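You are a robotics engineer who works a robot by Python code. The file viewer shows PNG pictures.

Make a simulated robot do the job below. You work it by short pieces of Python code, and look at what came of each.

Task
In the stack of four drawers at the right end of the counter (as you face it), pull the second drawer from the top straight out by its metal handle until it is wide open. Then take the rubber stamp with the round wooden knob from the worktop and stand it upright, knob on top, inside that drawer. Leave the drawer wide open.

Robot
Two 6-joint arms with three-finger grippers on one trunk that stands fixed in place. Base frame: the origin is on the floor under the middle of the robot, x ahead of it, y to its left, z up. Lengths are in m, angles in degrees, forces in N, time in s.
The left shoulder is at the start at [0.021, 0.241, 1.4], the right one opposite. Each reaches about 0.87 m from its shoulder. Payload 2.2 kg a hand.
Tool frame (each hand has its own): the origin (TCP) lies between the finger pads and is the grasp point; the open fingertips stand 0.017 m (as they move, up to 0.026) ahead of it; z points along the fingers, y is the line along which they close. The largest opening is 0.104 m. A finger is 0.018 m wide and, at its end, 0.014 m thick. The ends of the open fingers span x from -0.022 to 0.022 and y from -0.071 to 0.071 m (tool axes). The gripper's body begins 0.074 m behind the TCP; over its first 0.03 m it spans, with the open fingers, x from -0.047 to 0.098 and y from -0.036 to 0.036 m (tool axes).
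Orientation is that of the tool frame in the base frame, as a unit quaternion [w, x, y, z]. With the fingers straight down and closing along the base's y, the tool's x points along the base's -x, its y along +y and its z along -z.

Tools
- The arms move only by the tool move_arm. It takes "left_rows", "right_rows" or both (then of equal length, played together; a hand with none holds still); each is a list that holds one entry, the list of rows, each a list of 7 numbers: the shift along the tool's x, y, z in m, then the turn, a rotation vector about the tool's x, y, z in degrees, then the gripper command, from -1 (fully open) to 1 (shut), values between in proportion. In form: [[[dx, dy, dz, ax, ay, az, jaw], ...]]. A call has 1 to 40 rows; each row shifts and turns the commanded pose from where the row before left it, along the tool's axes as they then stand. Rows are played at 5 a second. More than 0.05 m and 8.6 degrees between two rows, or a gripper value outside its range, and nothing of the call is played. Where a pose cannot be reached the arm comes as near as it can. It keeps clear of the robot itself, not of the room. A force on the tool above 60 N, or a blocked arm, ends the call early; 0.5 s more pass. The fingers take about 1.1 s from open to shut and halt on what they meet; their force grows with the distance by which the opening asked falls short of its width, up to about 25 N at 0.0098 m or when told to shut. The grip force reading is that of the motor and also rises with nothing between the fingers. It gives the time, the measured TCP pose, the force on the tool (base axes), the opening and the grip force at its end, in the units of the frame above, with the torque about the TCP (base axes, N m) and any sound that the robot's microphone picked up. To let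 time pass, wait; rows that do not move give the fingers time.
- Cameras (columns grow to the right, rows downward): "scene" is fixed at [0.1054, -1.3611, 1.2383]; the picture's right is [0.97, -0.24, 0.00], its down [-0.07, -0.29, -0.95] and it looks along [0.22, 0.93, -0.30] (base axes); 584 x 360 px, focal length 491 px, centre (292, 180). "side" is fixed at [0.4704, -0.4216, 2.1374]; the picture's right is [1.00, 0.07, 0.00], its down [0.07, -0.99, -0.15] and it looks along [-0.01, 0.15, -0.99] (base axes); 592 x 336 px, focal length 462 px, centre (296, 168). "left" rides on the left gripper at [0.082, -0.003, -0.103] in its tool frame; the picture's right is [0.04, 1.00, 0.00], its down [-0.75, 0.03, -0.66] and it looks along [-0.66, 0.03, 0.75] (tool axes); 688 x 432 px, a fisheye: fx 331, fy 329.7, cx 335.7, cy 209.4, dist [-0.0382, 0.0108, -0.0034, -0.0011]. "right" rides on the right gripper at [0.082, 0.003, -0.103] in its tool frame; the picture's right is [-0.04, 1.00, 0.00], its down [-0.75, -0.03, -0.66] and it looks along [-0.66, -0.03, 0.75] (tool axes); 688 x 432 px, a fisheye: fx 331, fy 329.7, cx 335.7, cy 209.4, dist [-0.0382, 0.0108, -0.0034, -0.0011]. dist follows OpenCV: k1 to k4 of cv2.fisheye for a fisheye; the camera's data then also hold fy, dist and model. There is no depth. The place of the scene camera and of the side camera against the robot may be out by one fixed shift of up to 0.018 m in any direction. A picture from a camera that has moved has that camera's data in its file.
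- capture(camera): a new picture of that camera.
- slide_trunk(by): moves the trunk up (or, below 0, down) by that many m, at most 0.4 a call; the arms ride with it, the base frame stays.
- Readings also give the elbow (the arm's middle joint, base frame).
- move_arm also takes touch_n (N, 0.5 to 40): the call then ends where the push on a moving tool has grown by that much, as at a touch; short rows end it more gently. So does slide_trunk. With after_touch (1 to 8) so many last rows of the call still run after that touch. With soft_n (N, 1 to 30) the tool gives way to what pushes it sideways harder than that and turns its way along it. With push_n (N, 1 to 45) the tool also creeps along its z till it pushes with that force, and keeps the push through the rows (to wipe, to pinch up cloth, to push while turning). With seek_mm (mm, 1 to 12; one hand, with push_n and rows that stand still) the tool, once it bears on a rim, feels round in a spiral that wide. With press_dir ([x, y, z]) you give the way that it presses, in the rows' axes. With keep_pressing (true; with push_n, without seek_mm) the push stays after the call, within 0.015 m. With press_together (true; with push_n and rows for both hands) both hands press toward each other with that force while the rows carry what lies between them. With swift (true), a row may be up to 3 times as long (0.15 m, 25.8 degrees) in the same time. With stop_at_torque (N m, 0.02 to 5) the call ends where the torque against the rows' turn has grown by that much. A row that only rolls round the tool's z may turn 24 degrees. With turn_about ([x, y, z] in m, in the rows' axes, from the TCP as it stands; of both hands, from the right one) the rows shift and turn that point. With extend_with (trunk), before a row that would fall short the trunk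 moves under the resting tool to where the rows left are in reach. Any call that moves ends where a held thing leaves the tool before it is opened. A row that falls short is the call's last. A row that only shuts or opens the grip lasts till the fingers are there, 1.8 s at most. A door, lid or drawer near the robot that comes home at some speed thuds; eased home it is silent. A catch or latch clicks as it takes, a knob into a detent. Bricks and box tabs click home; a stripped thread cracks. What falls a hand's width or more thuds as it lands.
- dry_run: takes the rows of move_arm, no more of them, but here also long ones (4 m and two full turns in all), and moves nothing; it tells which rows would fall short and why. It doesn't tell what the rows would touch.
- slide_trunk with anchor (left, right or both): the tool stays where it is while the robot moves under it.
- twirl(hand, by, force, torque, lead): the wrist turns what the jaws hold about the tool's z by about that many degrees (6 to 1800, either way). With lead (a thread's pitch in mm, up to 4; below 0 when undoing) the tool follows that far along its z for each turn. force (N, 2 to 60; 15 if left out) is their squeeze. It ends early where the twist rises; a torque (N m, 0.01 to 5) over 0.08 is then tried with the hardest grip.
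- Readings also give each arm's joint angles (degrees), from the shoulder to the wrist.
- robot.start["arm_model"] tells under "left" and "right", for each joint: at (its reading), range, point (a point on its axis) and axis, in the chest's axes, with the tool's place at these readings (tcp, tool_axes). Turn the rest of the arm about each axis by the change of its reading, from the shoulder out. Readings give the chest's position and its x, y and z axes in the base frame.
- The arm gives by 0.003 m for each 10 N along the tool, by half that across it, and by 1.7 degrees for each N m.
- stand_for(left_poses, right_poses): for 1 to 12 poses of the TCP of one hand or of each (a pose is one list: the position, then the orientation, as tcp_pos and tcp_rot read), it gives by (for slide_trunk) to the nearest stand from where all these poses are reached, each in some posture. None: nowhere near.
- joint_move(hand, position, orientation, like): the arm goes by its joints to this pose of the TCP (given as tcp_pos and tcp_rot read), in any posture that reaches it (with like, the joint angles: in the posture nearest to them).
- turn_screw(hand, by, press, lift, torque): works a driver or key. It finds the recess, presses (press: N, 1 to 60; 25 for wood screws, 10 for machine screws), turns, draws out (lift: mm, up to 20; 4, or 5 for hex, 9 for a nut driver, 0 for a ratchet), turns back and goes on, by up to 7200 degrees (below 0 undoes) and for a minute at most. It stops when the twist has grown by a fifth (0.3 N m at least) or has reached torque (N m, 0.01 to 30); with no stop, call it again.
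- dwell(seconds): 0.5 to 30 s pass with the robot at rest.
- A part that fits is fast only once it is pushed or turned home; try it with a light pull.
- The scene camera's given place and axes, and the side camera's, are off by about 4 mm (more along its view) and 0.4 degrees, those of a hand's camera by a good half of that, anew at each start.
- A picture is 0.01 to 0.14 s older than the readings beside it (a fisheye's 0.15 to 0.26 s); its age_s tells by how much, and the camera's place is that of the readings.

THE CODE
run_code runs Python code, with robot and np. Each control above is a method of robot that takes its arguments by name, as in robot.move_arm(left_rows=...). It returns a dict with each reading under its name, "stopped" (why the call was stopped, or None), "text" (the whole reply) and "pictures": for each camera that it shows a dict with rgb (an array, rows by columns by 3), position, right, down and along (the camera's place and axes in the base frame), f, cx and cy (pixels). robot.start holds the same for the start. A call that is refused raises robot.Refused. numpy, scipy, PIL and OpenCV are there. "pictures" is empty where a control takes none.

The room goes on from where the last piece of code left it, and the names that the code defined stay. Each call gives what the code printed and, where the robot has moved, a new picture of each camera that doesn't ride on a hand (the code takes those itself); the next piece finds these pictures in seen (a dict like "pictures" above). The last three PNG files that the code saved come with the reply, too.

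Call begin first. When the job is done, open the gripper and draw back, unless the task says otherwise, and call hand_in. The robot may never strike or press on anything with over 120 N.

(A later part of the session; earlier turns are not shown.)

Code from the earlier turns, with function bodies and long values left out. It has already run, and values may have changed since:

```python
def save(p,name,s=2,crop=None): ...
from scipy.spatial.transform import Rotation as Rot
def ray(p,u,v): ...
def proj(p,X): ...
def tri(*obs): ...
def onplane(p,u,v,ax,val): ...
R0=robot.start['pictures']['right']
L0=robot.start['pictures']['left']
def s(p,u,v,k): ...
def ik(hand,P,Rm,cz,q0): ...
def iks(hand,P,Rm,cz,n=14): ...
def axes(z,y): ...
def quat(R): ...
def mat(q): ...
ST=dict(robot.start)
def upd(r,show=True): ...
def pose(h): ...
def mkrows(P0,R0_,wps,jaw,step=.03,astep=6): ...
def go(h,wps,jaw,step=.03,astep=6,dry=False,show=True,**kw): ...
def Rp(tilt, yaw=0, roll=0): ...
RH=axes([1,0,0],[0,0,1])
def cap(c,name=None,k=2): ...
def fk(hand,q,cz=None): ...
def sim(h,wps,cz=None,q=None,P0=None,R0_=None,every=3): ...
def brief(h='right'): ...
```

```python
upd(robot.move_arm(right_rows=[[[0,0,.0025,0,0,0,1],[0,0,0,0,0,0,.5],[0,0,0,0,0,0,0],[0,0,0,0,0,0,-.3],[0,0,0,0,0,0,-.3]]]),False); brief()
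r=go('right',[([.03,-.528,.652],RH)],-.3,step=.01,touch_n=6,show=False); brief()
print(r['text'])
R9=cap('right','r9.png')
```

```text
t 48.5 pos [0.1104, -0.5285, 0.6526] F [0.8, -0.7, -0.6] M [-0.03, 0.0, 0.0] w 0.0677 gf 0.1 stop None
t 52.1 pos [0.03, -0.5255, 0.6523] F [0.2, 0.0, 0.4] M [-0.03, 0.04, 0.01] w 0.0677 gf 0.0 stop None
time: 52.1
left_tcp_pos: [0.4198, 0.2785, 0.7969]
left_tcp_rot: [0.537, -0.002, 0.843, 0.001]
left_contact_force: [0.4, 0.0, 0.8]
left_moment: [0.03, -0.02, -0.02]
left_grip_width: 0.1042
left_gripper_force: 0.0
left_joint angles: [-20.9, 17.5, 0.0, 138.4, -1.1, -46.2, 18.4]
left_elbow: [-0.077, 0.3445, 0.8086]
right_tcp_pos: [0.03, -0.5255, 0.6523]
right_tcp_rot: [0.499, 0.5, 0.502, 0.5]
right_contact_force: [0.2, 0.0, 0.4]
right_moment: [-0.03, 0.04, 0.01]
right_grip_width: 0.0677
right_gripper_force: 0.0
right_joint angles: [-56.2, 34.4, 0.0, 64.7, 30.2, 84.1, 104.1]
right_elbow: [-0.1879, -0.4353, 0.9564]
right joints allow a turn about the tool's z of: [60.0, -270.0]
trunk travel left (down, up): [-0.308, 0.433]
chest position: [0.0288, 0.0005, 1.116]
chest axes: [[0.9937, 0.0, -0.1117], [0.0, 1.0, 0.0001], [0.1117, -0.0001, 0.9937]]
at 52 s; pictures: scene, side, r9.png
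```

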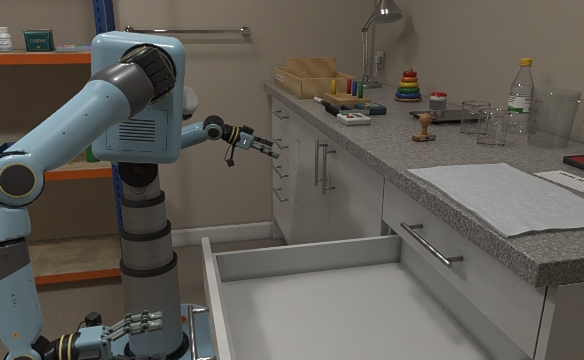

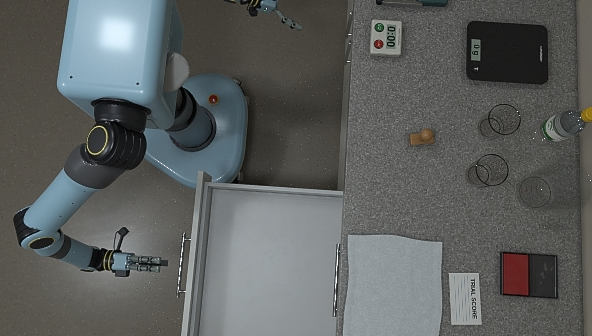

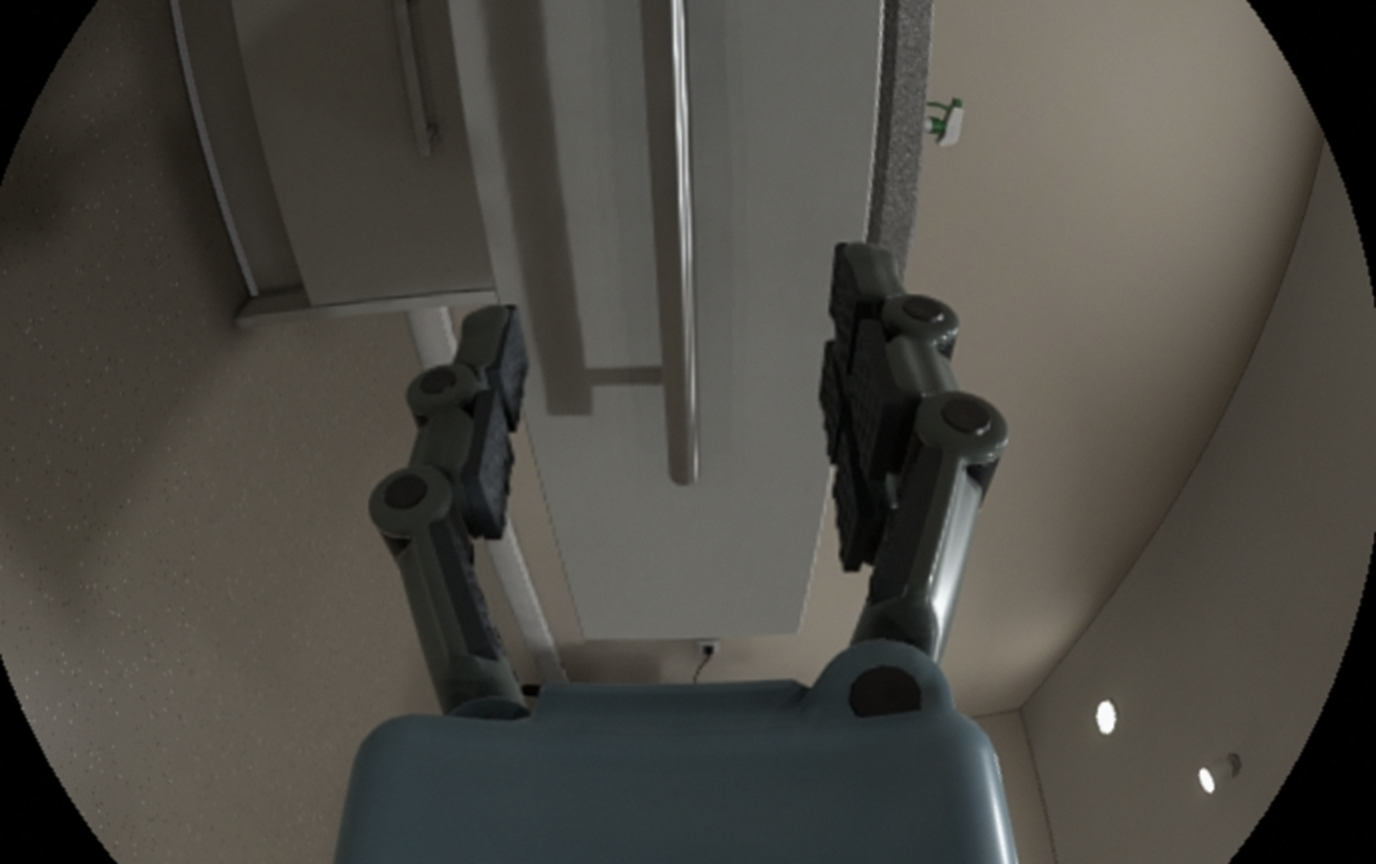

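```python
for d in (.10,.16):
    r=upd(robot.slide_trunk(by=d),False); brief(); print(ST['right_joint angles'],ST['chest position'],ST['chest axes'][0],ST['left_tcp_pos'])
    if r['stopped'] or ST['right_tcp_pos'][0]>.06: break
```

```text
t 53.9 pos [0.0299, -0.5257, 0.7518] F [0.2, -0.7, 0.0] M [0.0, 0.0, 0.02] w 0.0677 gf 0.0 stop None
[-59.4, 35.0, 0.0, 67.0, 31.2, 81.8, 103.4] [0.0143, 0.0004, 1.2156] [0.9986, 0.0, -0.0522] [0.4205, 0.2791, 0.8947]
t 56.4 pos [0.0295, -0.5278, 0.9118] F [0.4, 1.0, -0.9] M [0.0, 0.03, -0.02] w 0.0677 gf 0.0 stop None
[-61.5, 35.5, 0.0, 68.1, 31.6, 80.3, 103.0] [0.0027, -0.0003, 1.3744] [1.0, 0.0, -0.0078] [0.4201, 0.2794, 1.0563]
at 56 s; pictures: scene, side
```

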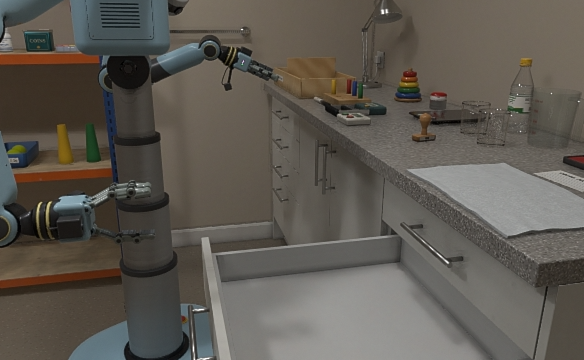

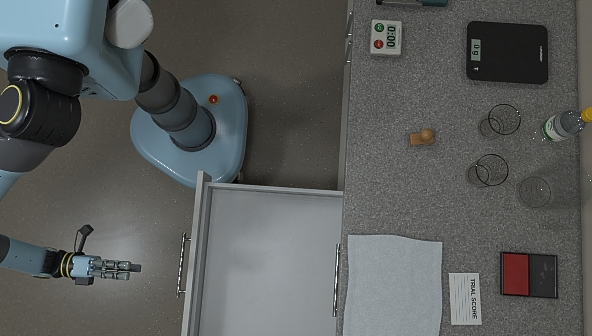

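```python
def chest(z):
    zs=[1.115,1.2156,1.3744,1.40]; x=np.interp(z,zs,[.029,.0143,.0027,.0025]); a=np.interp(z,zs,[.112,.0522,.0078,.005])
    return np.array([x,0,z]),Rot.from_euler('y',a).as_matrix()
for z in (1.25,1.2,1.15):
  for t in (35,45):
    for nm,P,yaw in (('pick',[.782,-.135,.975],8),('lift',[.76,-.14,1.06],8),('mid',[.5,-.3,1.05],0),('over',[.45,-.45,.85],0),('put',[.43,-.48,.665],0),('put2',[.43,-.48,.665],-25)):
        sol=iks('right',np.array(P),Rp(t,yaw),chest(z),6)
        print(z,t,nm,[ (q.round(0),fk('right',q,chest(z))[2][3].round(2)) for q in sol if q[5]<0])
```

```text
1.25 35 pick [(array([ 65.,  -8.,   0.,  38.,  -3., -66.,  -1.]), array([ 0.35, -0.19,  1.12]))]
1.25 35 lift [(array([ 64.,  -9.,   0.,  55.,  -3., -82.,  -2.]), array([ 0.35, -0.19,  1.12]))]
1.25 35 mid []
1.25 35 over [(array([-10.,  53.,   0., 110.,  40., -57.,  19.]), array([ 0.02, -0.51,  1.04]))]
1.25 35 put [(array([ -6.,  33.,   0.,  78.,  41., -37., -10.]), array([ 0.02, -0.43,  0.96]))]
1.25 35 put2 [(array([ -5.,  27.,   0.,  83.,  10., -44.,  31.]), array([ 0.02, -0.4 ,  0.94]))]
1.25 45 pick [(array([ 56.,  -9.,   0.,  52.,  -3., -60.,  -3.]), array([ 0.32, -0.19,  1.07]))]
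1.25 45 lift [(array([ 57.,  -9.,   0.,  66.,  -4., -75.,  -3.]), array([ 0.32, -0.19,  1.08]))]
1.25 45 mid []
1.25 45 over [(array([-17.,  55.,   0., 112.,  32., -42.,  27.]), array([-0.01, -0.52,  1.05]))]
1.25 45 put [(array([ -9.,  33.,   0.,  77.,  48., -23., -18.]), array([ 0.  , -0.43,  0.96]))]
1.25 45 put2 [(array([ -8.,  25.,   0.,  82.,  -3., -33.,  41.]), array([ 0.  , -0.39,  0.94]))]
1.2 35 pick [(array([ 67.,  -9.,   0.,  45.,  -3., -74.,  -1.]), array([ 0.35, -0.19,  1.08]))]
1.2 35 lift [(array([ 69.,  -9.,   0.,  57.,  -3., -88.,  -2.]), array([ 0.36, -0.19,  1.09]))]
1.2 35 mid []
1.2 35 over [(array([-44., 114.,   0., 116.,  18., -24.,  98.]), array([ 0.16, -0.55,  1.27])), (array([-11.,  66.,   0., 116.,  45., -55.,  30.]), array([ 0.03, -0.55,  1.05]))]
1.2 35 put [(array([-10.,  40.,   0.,  90.,  40., -42.,  -0.]), array([ 0.01, -0.46,  0.93]))]
1.2 35 put2 [(array([ -8.,  32.,   0.,  94.,  12., -52.,  35.]), array([ 0.01, -0.42,  0.91]))]
1.2 45 pick [(array([ 59.,  -9.,   0.,  58.,  -4., -68.,  -3.]), array([ 0.33, -0.19,  1.03]))]
1.2 45 lift [(array([ 62.,  -9.,   0.,  68.,  -4., -81.,  -3.]), array([ 0.34, -0.18,  1.05]))]
1.2 45 mid []
1.2 45 over [(array([-45., 108.,   0., 118.,  -7., -30., 114.]), array([ 0.14, -0.57,  1.25])), (array([-22.,  72.,   0., 118.,  31., -39.,  46.]), array([ 0.02, -0.57,  1.09]))]
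1.2 45 put [(array([-14.,  39.,   0.,  89.,  40., -27.,  -1.]), array([-0.01, -0.46,  0.94]))]
1.2 45 put2 [(array([-11.,  30.,   0.,  94.,  -0., -41.,  43.]), array([-0.01, -0.41,  0.9 ]))]
1.15 35 pick [(array([ 71.,  -9.,   0.,  50.,  -3., -81.,  -1.]), array([ 0.37, -0.19,  1.04]))]
1.15 35 lift [(array([ 76.,  -9.,   0.,  57.,  -3., -93.,  -1.]), array([ 0.37, -0.19,  1.06]))]
1.15 35 mid []
1.15 35 over []
1.15 35 put [(array([-13.,  48.,   0., 100.,  40., -44.,  10.]), array([ 0.  , -0.5 ,  0.92]))]
1.15 35 put2 [(array([ -9.,  39.,   0., 104.,  16., -58.,  41.]), array([ 0.01, -0.46,  0.88]))]
1.15 45 pick [(array([ 63.,  -9.,   0.,  62.,  -4., -75.,  -3.]), array([ 0.35, -0.18,  0.99]))]
1.15 45 lift [(array([ 68., -10.,   0.,  70.,  -3., -87.,  -3.]), array([ 0.36, -0.18,  1.02]))]
1.15 45 mid []
1.15 45 over []
1.15 45 put [(array([-18.,  48.,   0.,  99.,  35., -29.,  14.]), array([-0.02, -0.5 ,  0.93]))]
1.15 45 put2 [(array([-14.,  37.,   0., 104.,   3., -48.,  48.]), array([-0.02, -0.45,  0.88]))]
at 56 s; pictures: none, as the robot has not moved
```

```python
q0=np.array(ST['right_joint angles'])
PA=np.array([.45,-.50,1.0]); RA=Rp(45,0)
PB=np.array([.64,-.158,1.19]); RB=Rp(45,8)
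qA=[q for q in iks('right',PA,RA,None) if q[5]<0]; qB=[q for q in iks('right',PB,RB,None) if q[5]<0]
print(qA,qB)
def jpath(qa,qb):
  for t in np.linspace(0,1,9):
    p,R,pts=fk('right',qa+(qb-qa)*t); print(round(t,2),p,R[:,2],pts[3])
qA=min(qA,key=lambda q:q[1]); qB=qB[0]
jpath(q0,qA); print(); jpath(qA,qB)
```

```text
[array([-21.768,  68.305,   0.   , 107.236,  41.304, -33.072,  30.287])] [array([ 38.517, -11.171,   0.   ,  99.169,  -5.455, -92.525,  -7.215])]
0.0 [ 0.03  -0.527  0.911] [ 1.    -0.005  0.001] [-0.21  -0.441  1.216]
0.12 [ 0.11  -0.535  0.89 ] [ 0.997  0.011 -0.082] [-0.183 -0.46   1.205]
0.25 [ 0.186 -0.538  0.88 ] [ 0.985  0.033 -0.169] [-0.155 -0.478  1.198]
0.38 [ 0.256 -0.535  0.881] [ 0.964  0.057 -0.259] [-0.126 -0.496  1.195]
0.5 [ 0.317 -0.529  0.891] [ 0.933  0.077 -0.353] [-0.097 -0.511  1.197]
0.62 [ 0.368 -0.521  0.909] [ 0.89   0.088 -0.447] [-0.069 -0.526  1.203]
0.75 [ 0.407 -0.512  0.934] [ 0.837  0.083 -0.54 ] [-0.043 -0.539  1.213]
0.88 [ 0.434 -0.504  0.965] [ 0.776  0.055 -0.629] [-0.019 -0.55   1.228]
1.0 [ 0.45 -0.5   1.  ] [ 0.707 -0.    -0.707] [ 0.002 -0.56   1.245]

0.0 [ 0.45 -0.5   1.  ] [ 0.707 -0.    -0.707] [ 0.002 -0.56   1.245]
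0.12 [ 0.471 -0.495  0.999] [ 0.729 -0.054 -0.682] [ 0.006 -0.534  1.193]
0.25 [ 0.497 -0.477  1.   ] [ 0.739 -0.091 -0.668] [ 0.024 -0.498  1.145]
0.38 [ 0.526 -0.448  1.005] [ 0.741 -0.108 -0.663] [ 0.055 -0.455  1.106]
0.5 [ 0.558 -0.407  1.019] [ 0.738 -0.104 -0.667] [ 0.094 -0.405  1.08 ]
0.62 [ 0.589 -0.356  1.044] [ 0.732 -0.078 -0.677] [ 0.138 -0.351  1.069]
0.75 [ 0.616 -0.295  1.081] [ 0.725 -0.033 -0.688] [ 0.183 -0.293  1.074]
0.88 [ 0.634 -0.229  1.13 ] [ 0.715  0.028 -0.699] [ 0.223 -0.234  1.094]
1.0 [ 0.64  -0.158  1.19 ] [ 0.7    0.098 -0.707] [ 0.254 -0.175  1.128]
at 56 s; pictures: none, as the robot has not moved
```

```python
r=upd(robot.joint_move(hand='right',position=list(PA),orientation=quat(RA),like=list(qA)),False); brief()
RA1=cap('right','ra.png')
if not r['stopped']:
    r=upd(robot.joint_move(hand='right',position=list(PB),orientation=quat(RB),like=list(qB)),False); brief()
RB1=cap('right','rb.png')
print(ST['right_joint angles'],ST['chest position'])
```

```text
t 59.2 pos [0.4491, -0.4995, 0.9997] F [-0.2, 0.3, -0.2] M [0.0, 0.01, -0.01] w 0.0677 gf 0.0 stop None
Traceback (most recent call last):
  File "code23", line 5, in <module>
    r=upd(robot.joint_move(hand='right',position=list(PB),orientation=quat(RB),like=list(qB)),False); brief()
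          ~~~~~~~~~~~~~~~~^^^^^^^^^^^^^^^^^^^^^^^^^^^^^^^^^^^^^^^^^^^^^^^^^^^^^^^^^^^^^^^^^^^
Refused: it found no way there; nothing moved
at 59 s; pictures: scene, side, ra.png
```

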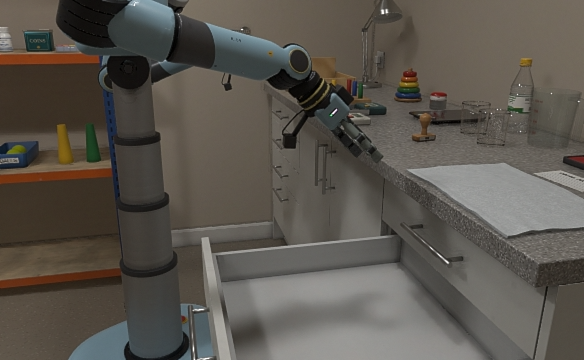

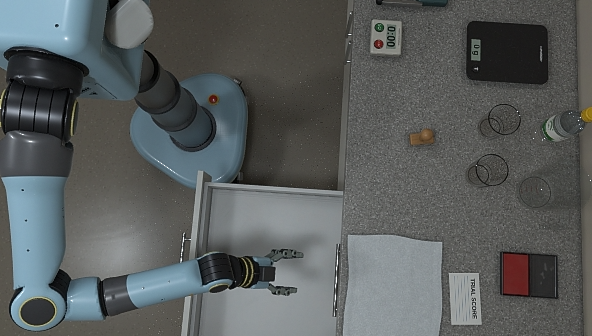

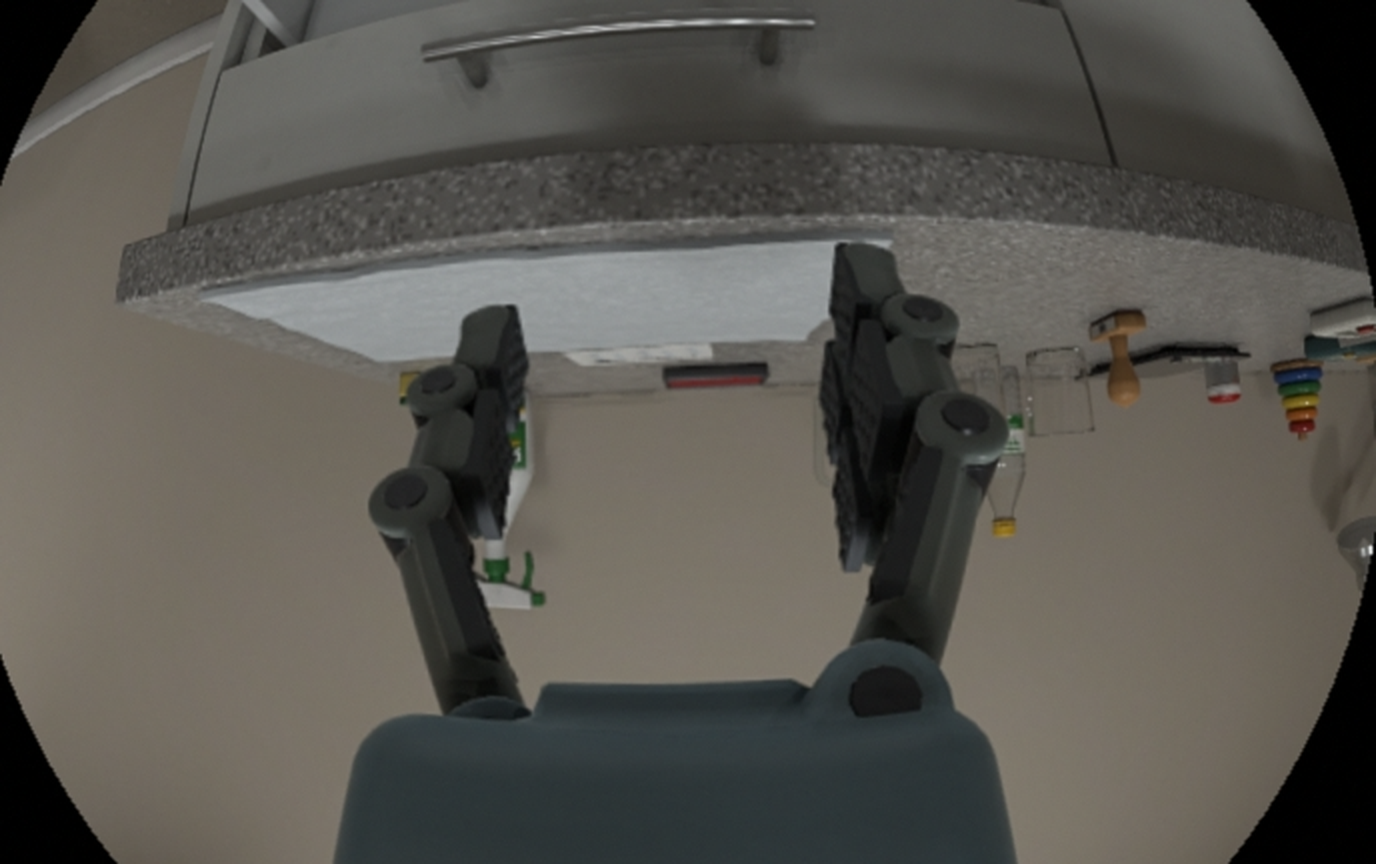

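```python
def dry(h,wps,jaw=-1,step=.03):
    P0,R0_=pose(h); rows=mkrows(P0,R0_,wps,jaw,step); print(len(rows),robot.dry_run(**{h+'_rows':[rows]})['text'])
w=[([.58,-.40,1.08],Rp(45,0)),(PB,RB)]
sim('right',w); dry('right',w)
for yaw in (8,20,30):
  w=[([.58,-.40,1.08],Rp(45,0)),([.66,-.25,1.16],Rp(45,yaw)),([.782,-.135,1.10],Rp(45,yaw))]
  print('yaw',yaw); sim('right',w,every=30); dry('right',w)
  print(robot.stand_for(right_poses=[[.782,-.135,.975]+quat(Rp(45,yaw)),[.76,-.145,1.05]+quat(Rp(45,yaw))])['text'])
```

```text
0 [ 0.468 -0.485  1.011] [-15.  62.   0. 108.  42. -41.  25.] 0.0 elbow [ 0.01  -0.544  1.212] wrist [ 0.318 -0.484  1.162]
3 [ 0.524 -0.443  1.046] [  3.  46.   0. 107.  37. -61.  14.] 0.0 elbow [ 0.065 -0.487  1.137] wrist [ 0.374 -0.442  1.196]
6 [ 0.58 -0.4   1.08] [ 18.  31.   0. 103.  29. -73.   7.] 0.0 elbow [ 0.138 -0.42   1.104] wrist [ 0.43 -0.4   1.23]
9 [ 0.598 -0.327  1.113] [ 24.  19.   0. 105.  19. -83.   3.] 0.0 elbow [ 0.182 -0.351  1.09 ] wrist [ 0.448 -0.334  1.263]
12 [ 0.616 -0.255  1.146] [ 31.   5.   0. 105.   8. -90.  -2.] 0.0 elbow [ 0.22  -0.272  1.094] wrist [ 0.467 -0.267  1.296]
15 [ 0.634 -0.182  1.179] [ 37.  -7.   0. 101.  -2. -92.  -6.] 0.0 elbow [ 0.247 -0.197  1.117] wrist [ 0.485 -0.201  1.329]
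end [ 38. -11.   0.  99.  -5. -93.  -7.]
17 every row is in reach
yaw 8
0 [ 0.468 -0.485  1.011] [-15.  62.   0. 108.  42. -41.  25.] 0.0 elbow [ 0.01  -0.544  1.212] wrist [ 0.318 -0.484  1.162]
end [ 56.  -8.   0.  47.  -3. -58.  -2.]
20 every row is in reach
by: -0.3
yaw 20
0 [ 0.468 -0.485  1.011] [-15.  62.   0. 108.  42. -41.  25.] 0.0 elbow [ 0.01  -0.544  1.212] wrist [ 0.318 -0.484  1.162]
end [ 57.  -5.   0.  45.  10. -59. -19.]
20 every row is in reach
by: -0.3
yaw 30
0 [ 0.468 -0.485  1.011] [-15.  62.   0. 108.  42. -41.  25.] 0.0 elbow [ 0.01  -0.544  1.212] wrist [ 0.318 -0.484  1.162]
end [ 61.  -3.   0.  39.  21. -60. -32.]
20 every row is in reach
by: -0.3
at 59 s; pictures: scene, side
```

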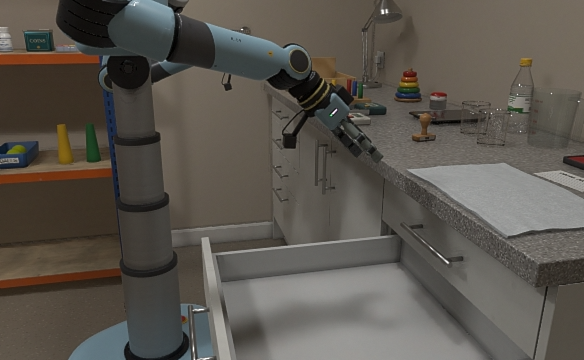

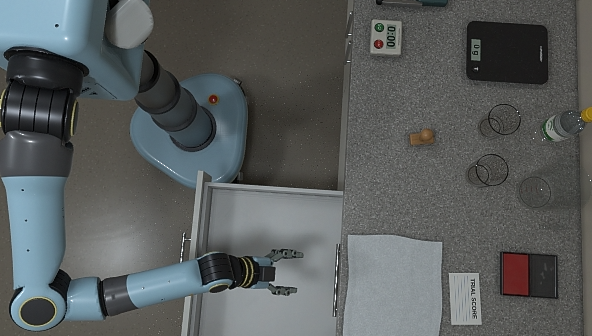

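```python
RG=Rp(45,20)
r=go('right',[([.58,-.40,1.09],Rp(45,5)),([.67,-.18,1.18],RG)],-.5,step=.025,show=False); brief()
RB1=cap('right','rb.png')
if not r['stopped']:
    r=upd(robot.slide_trunk(by=-.12)); 
RC1=cap('right','rc.png')
```

```text
t 63.5 pos [0.6699, -0.1802, 1.1832] F [0.2, 0.8, 0.2] M [-0.04, 0.05, -0.03] w 0.0776 gf 0.0 stop None
time: 65.5
left_tcp_pos: [0.4193, 0.2794, 0.937]
left_tcp_rot: [0.538, -0.002, 0.843, 0.001]
left_contact_force: [0.1, 0.8, 0.0]
left_moment: [0.03, -0.06, 0.01]
left_grip_width: 0.1042
left_gripper_force: 0.1
left_joint angles: [-21.4, 16.0, 0.0, 135.8, 0.4, -47.2, 15.9]
left_elbow: [-0.0727, 0.3362, 0.9416]
right_tcp_pos: [0.6693, -0.1807, 1.0646]
right_tcp_rot: [0.378, -0.161, 0.909, 0.069]
right_contact_force: [0.0, -0.4, -0.2]
right_moment: [-0.03, -0.01, -0.01]
right_grip_width: 0.0776
right_gripper_force: 0.1
right_joint angles: [43.0, -1.3, 0.0, 92.5, 13.0, -90.1, -14.4]
right_elbow: [0.2753, -0.2327, 1.0173]
trunk travel left (down, up): [-0.448, 0.293]
chest position: [0.0098, -0.0002, 1.257]
chest axes: [[0.9994, 0.0, -0.035], [0.0, 1.0, 0.0], [0.035, 0.0, 0.9994]]
at 65 s; pictures: scene, side, rb.png, rc.png
```

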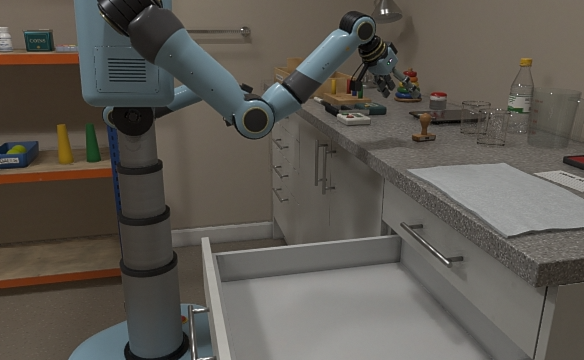

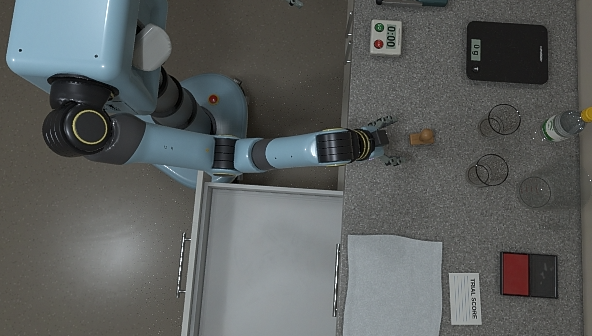

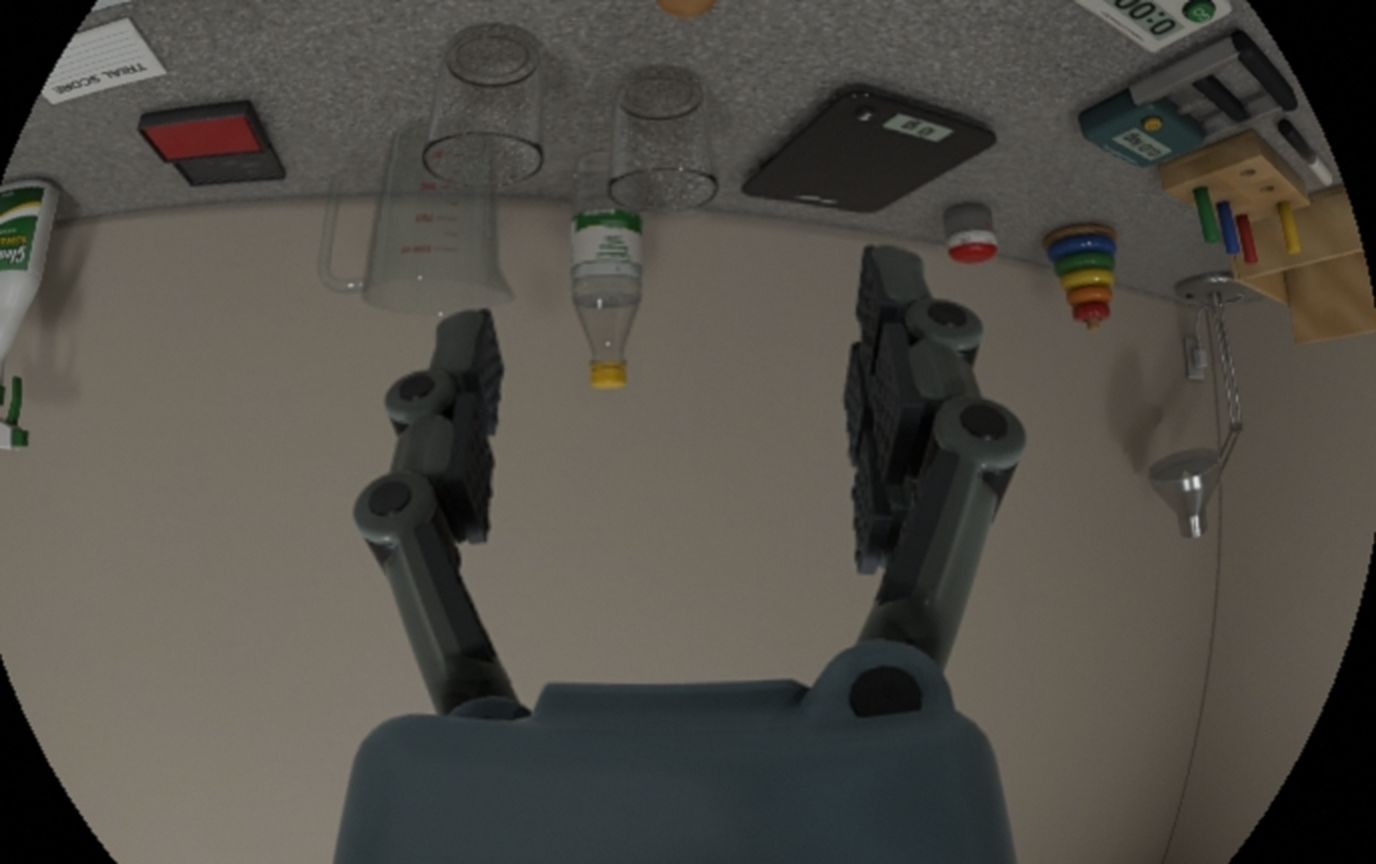

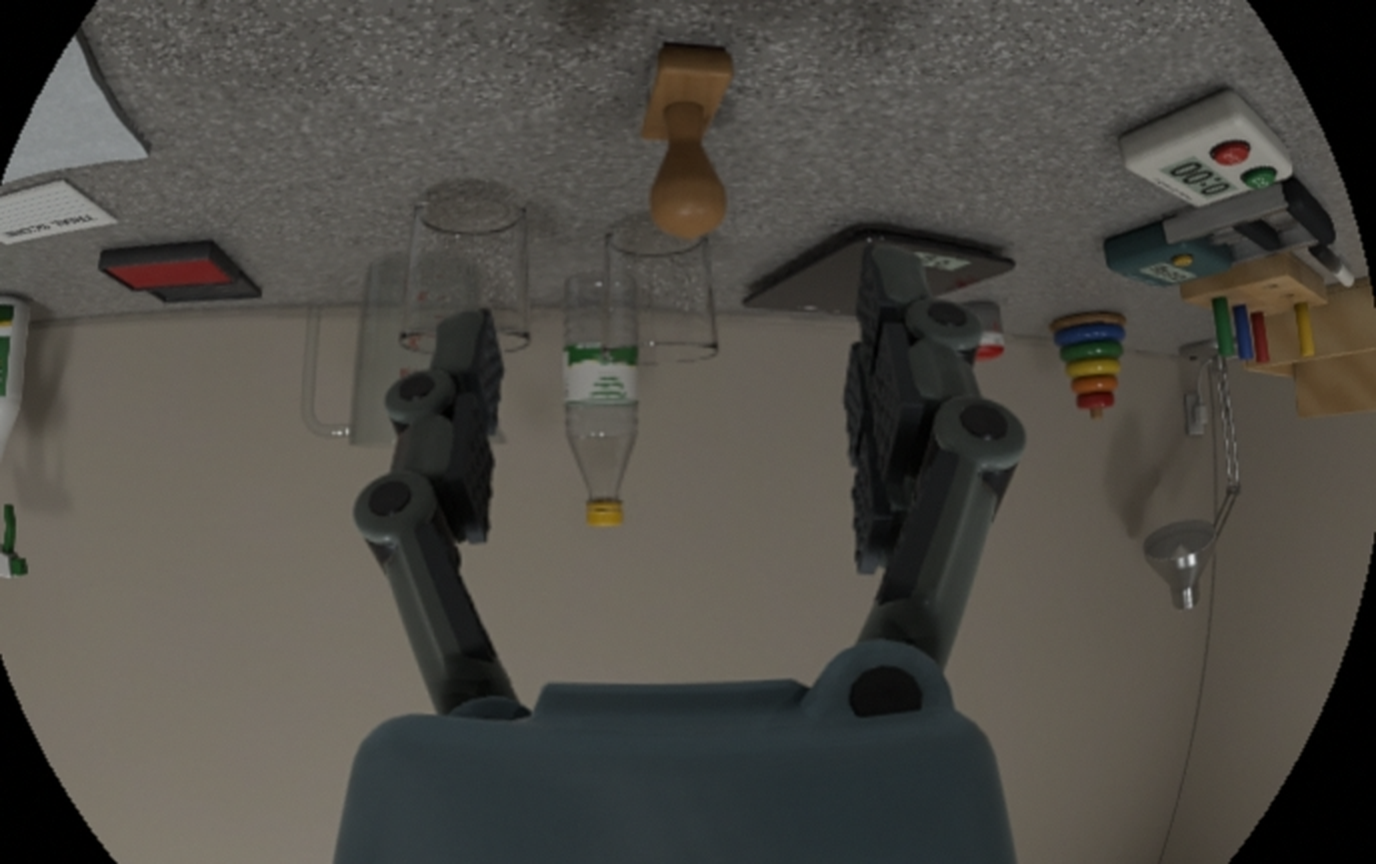

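```python
print('knob',tri(s(RC1,688,200,2),s(RA1,1124,390,2)))
print('knob',tri(s(RC1,688,200,2),s(R0,997,689,2),s(L0,108,455,2)))
r=go('right',[([.70,-.24,1.03],RG)],-.5,step=.02,show=False); brief()
RC2=cap('right','rc2.png')
r=go('right',[([.715,-.165,1.015],RG)],-.5,step=.02,show=False); brief()
RC3=cap('right','rc3.png')
```

```text
knob (array([ 0.785, -0.13 ,  0.967]), array([0.002, 0.002]))
knob (array([ 0.777, -0.135,  0.972]), array([0.001, 0.002, 0.002]))
t 66.8 pos [0.6986, -0.2407, 1.0283] F [0.0, -0.4, -0.4] M [0.01, -0.04, -0.02] w 0.0776 gf 0.1 stop None
t 68.1 pos [0.7145, -0.1637, 1.0135] F [-0.5, 0.4, 0.5] M [-0.01, 0.01, -0.01] w 0.0776 gf 0.1 stop None
at 68 s; pictures: scene, side, rc2.png, rc3.png
```

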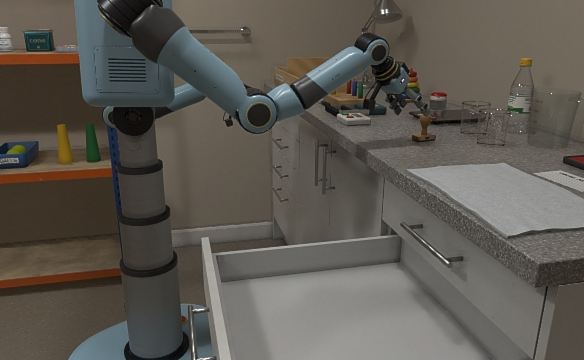

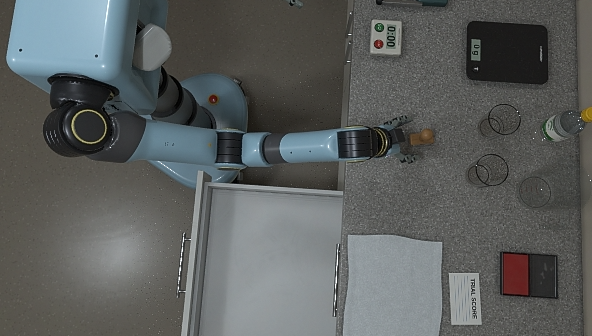

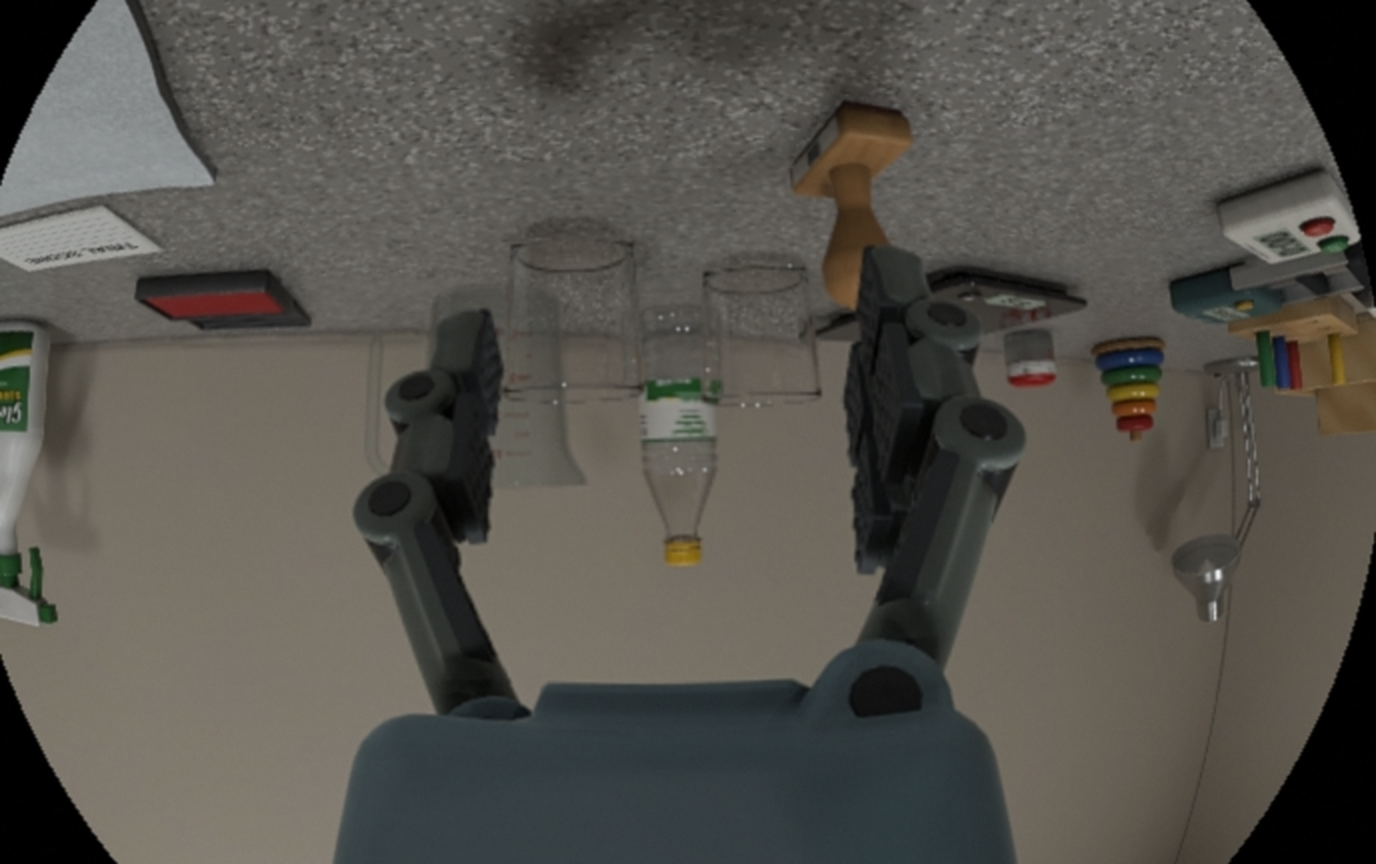

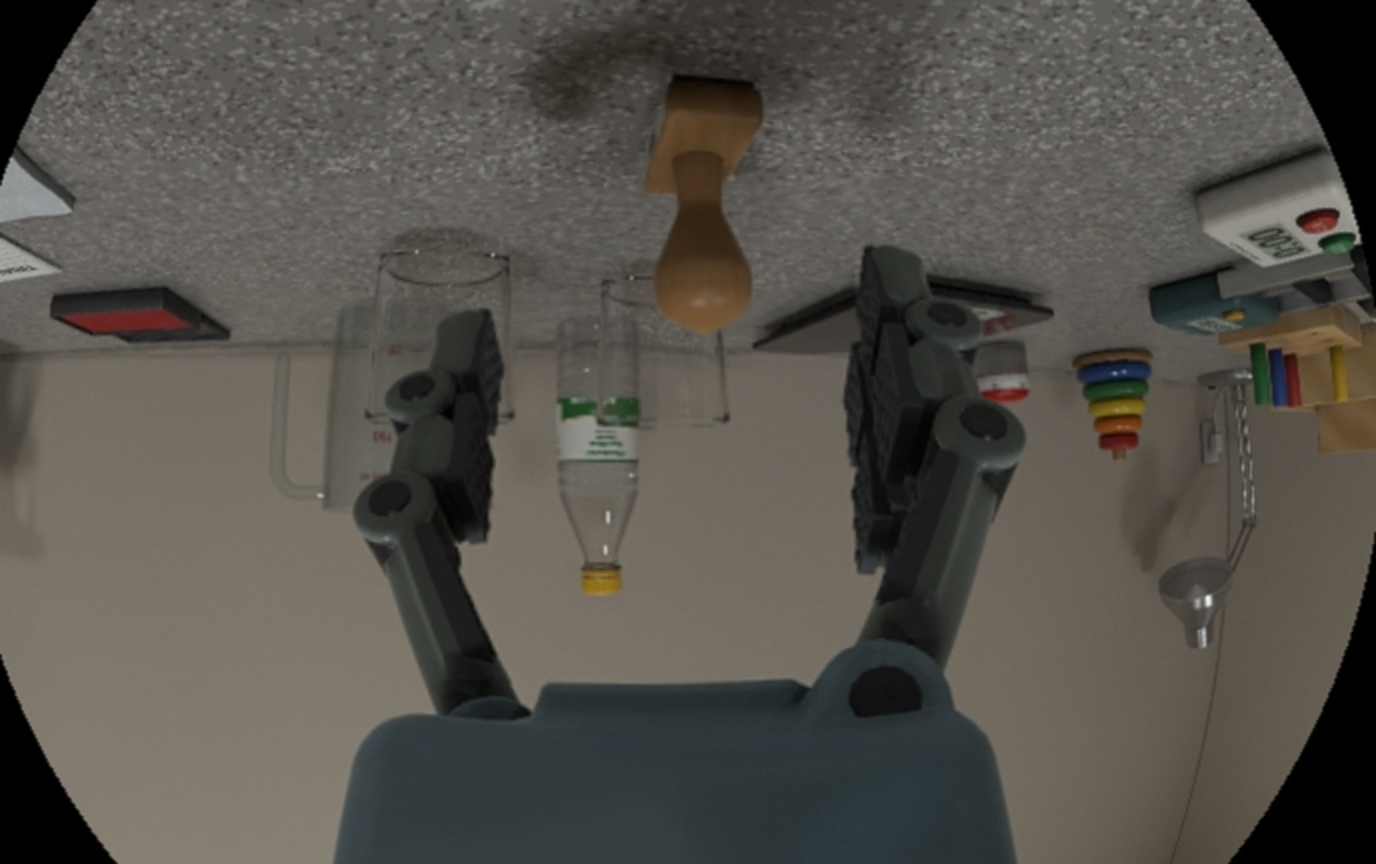

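```python
K,e=tri(s(RC1,688,200,2),s(RC3,703,285,2),s(RA1,1124,390,2),s(R0,997,689,2),s(L0,108,455,2)); print('knob',K,e)
print('knob',tri(s(RC1,688,200,2),s(RC3,703,285,2)))
print('neck root',tri(s(RC1,684,112,2),s(RC3,697,162,2),s(RC2,851,174,2)))
print('near bottom -y',tri(s(RC1,664,44,2),s(RC3,673,76,2),s(RC2,843,102,2)))
print('near bottom +y',tri(s(RC1,725,47,2),s(RC3,753,82,2),s(RC2,899,110,2)))
print('far top -y',tri(s(RC1,642,137,2),s(RC3,645,190,2),s(RC2,793,192,2)))
for p,a,b,v in((RC3,655,752,285),(RC1,650,726,200)):
    d1=ray(p,a/2,v/2)[1];d2=ray(p,b/2,v/2)[1]; print('dia',np.arccos(d1@d2)*np.linalg.norm(K-p['position']))
# where the TCP shows in the hand picture
P,Rm=pose('right'); print(proj(RC3,P)*2, [ (proj(RC3,P+Rm[:,2]*d)*2).round() for d in (-.01,.01,.02)])
```

```text
knob [ 0.777 -0.134  0.971] [0.001 0.003 0.005 0.002 0.004]
knob (array([ 0.77 , -0.136,  0.975]), array([0.001, 0.001]))
neck root (array([ 0.783, -0.131,  0.926]), array([0.001, 0.001, 0.001]))
near bottom -y (array([ 0.76 , -0.147,  0.907]), array([0.001, 0.001, 0.   ]))
near bottom +y (array([ 0.757, -0.121,  0.905]), array([0.001, 0.002, 0.001]))
far top -y (array([ 0.818, -0.14 ,  0.923]), array([0.001, 0.001, 0.001]))
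dia 0.030264902569292484
dia 0.030677858752827653
[670.564 388.474] [array([670., 422.]), array([671., 359.]), array([671., 333.])]
at 68 s; pictures: none, as the robot has not moved
```

```python
K=np.array([.782,-.132,.969]); zt=RG[:,2]
G=K-.006*zt
dry('right',[(G-.045*zt,RG),(G,RG),(G+[0,0,.08],RG)],-.4)
r=go('right',[(G-.045*zt,RG)],-.4,step=.01,show=False); brief()
RC4=cap('right','rc4.png'); print(proj(RC4,K)*2)
```

```text
7 every row is in reach
t 69.3 pos [0.7498, -0.1458, 1.0071] F [0.1, 0.0, 0.2] M [0.0, 0.0, -0.01] w 0.0722 gf 0.0 stop None
[675.018 271.769]
at 69 s; pictures: scene, side, rc4.png
```

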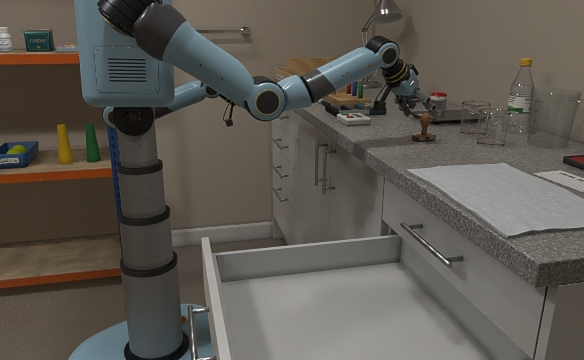

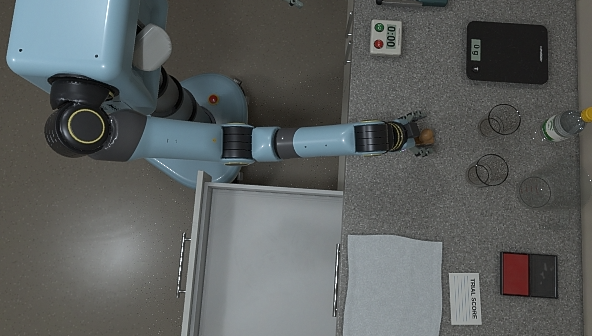

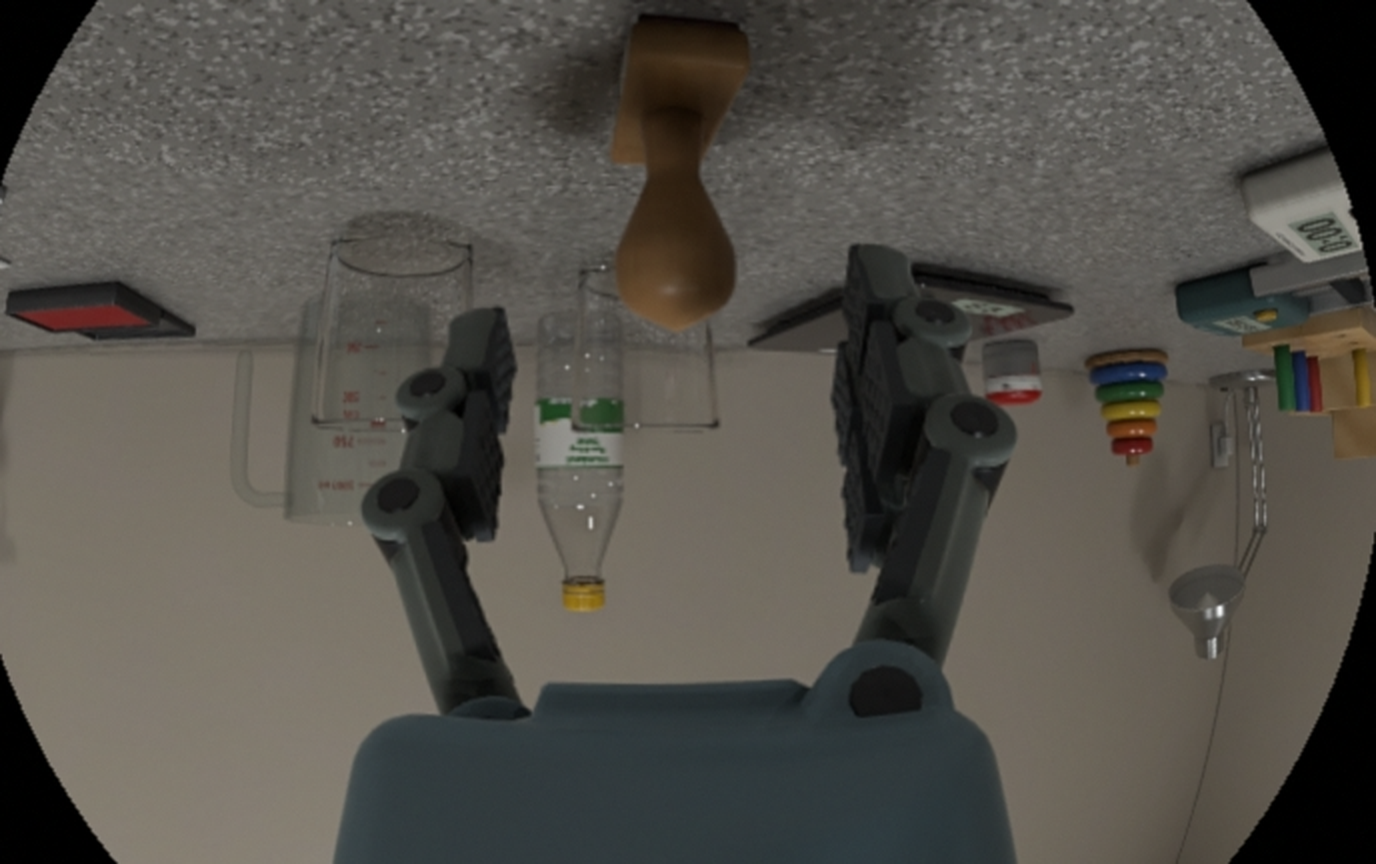

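```python
r=go('right',[(G,RG)],-.4,step=.005,touch_n=3,show=False); brief()
RC5=cap('right','rc5.png'); print(proj(RC5,K)*2)
save(robot.capture(camera='scene')['pictures']['scene'],'sc.png',8,(370,70,470,150))
```

```text
t 71.9 pos [0.778, -0.1314, 0.9717] F [-0.6, -0.5, 0.5] M [-0.03, 0.01, 0.04] w 0.0722 gf 0.1 stop None
[669.977 382.643]
at 72 s; pictures: scene, side, rc5.png, sc.png
```

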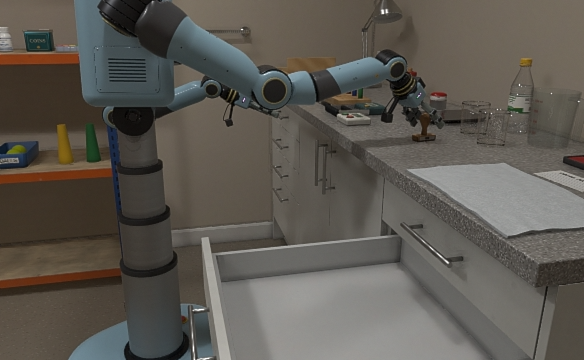

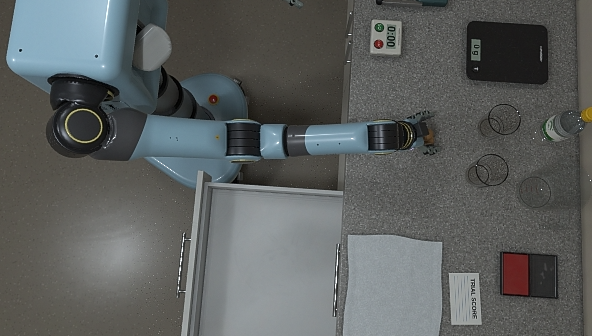

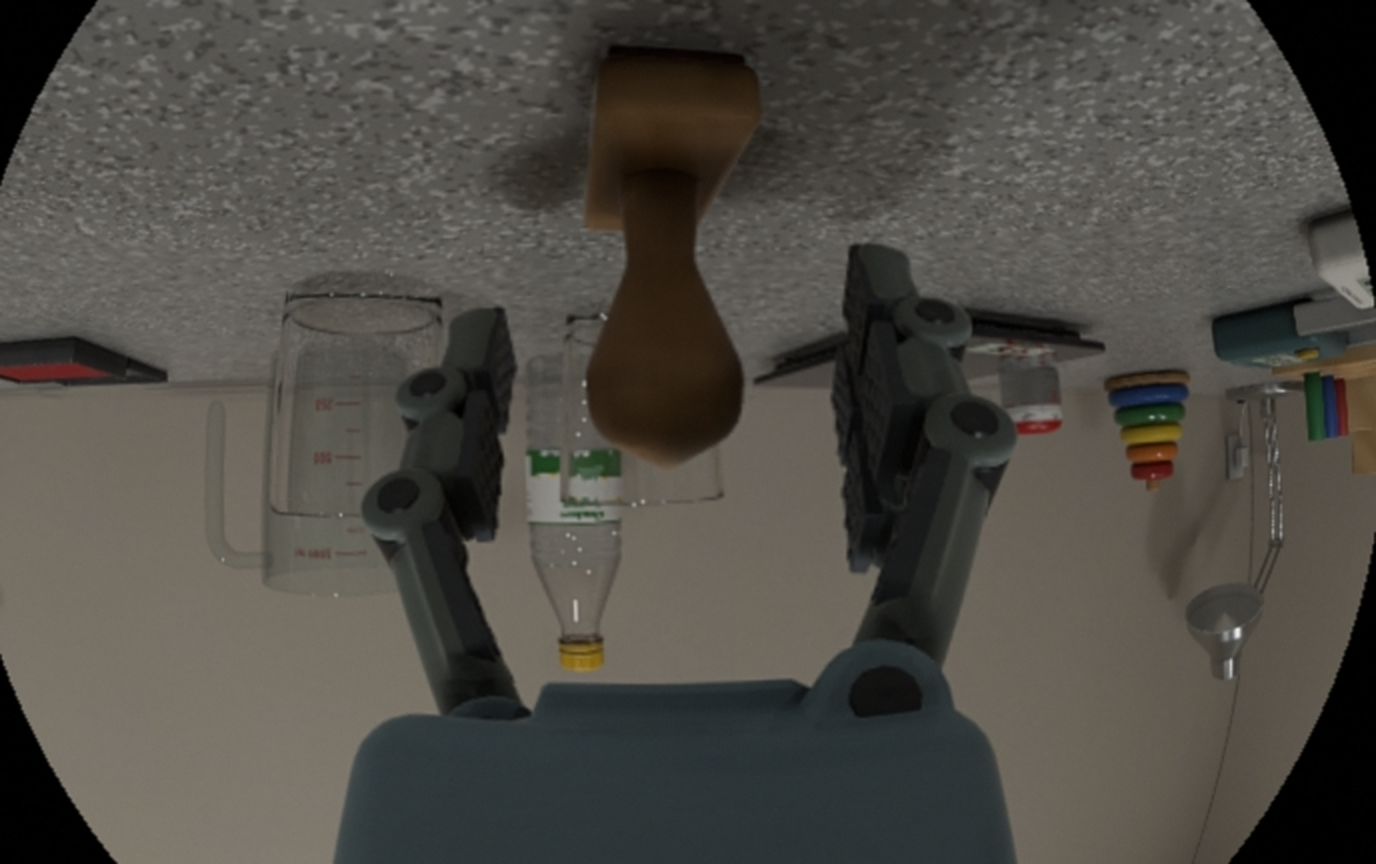

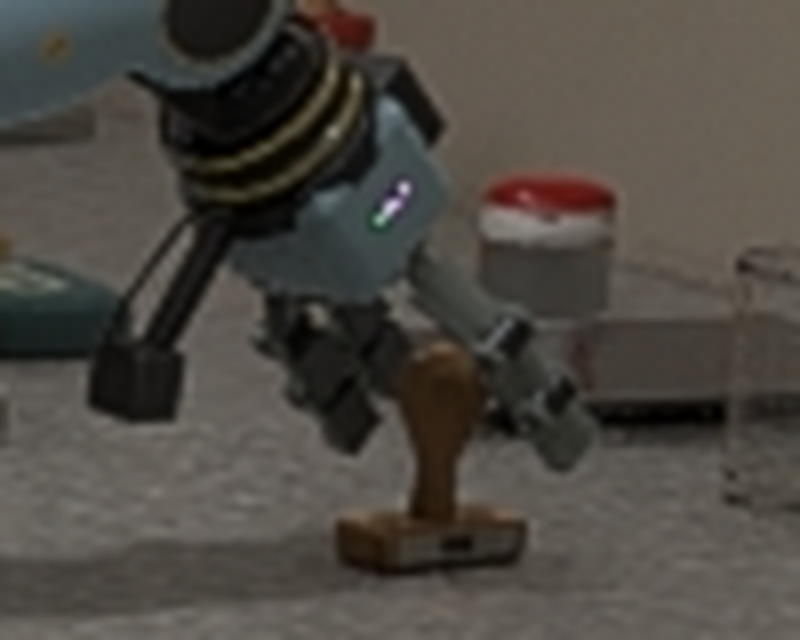

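```python
K2,e=tri(s(RC3,703,285,2),s(RC4,676,268,2),s(RC5,666,385,2),s(RC1,688,200,2)); P,Rm=pose('right'); print(K2,e,Rm.T@(K2-P))
rows=[[0,-.0018,-.002,0,0,0,-.4]]+[[0,0,0,0,0,0,j] for j in (-.2,0,.1,.2,.3,.4,.5,.6,.8,1,1,1)]
r=upd(robot.move_arm(right_rows=[rows]),False); brief()
RC6=cap('right','rc6.png')
save(robot.capture(camera='scene')['pictures']['scene'],'sc.png',8,(370,70,470,150))
```

```text
[ 0.78  -0.132  0.97 ] [0.002 0.002 0.001 0.001] [-0.    -0.002  0.003]
t 76.5 pos [0.7785, -0.1357, 0.974] F [0.7, 1.1, 0.5] M [0.01, -0.01, 0.02] w 0.0285 gf 19.3 stop None
at 77 s; pictures: scene, side, rc6.png, sc.png
```

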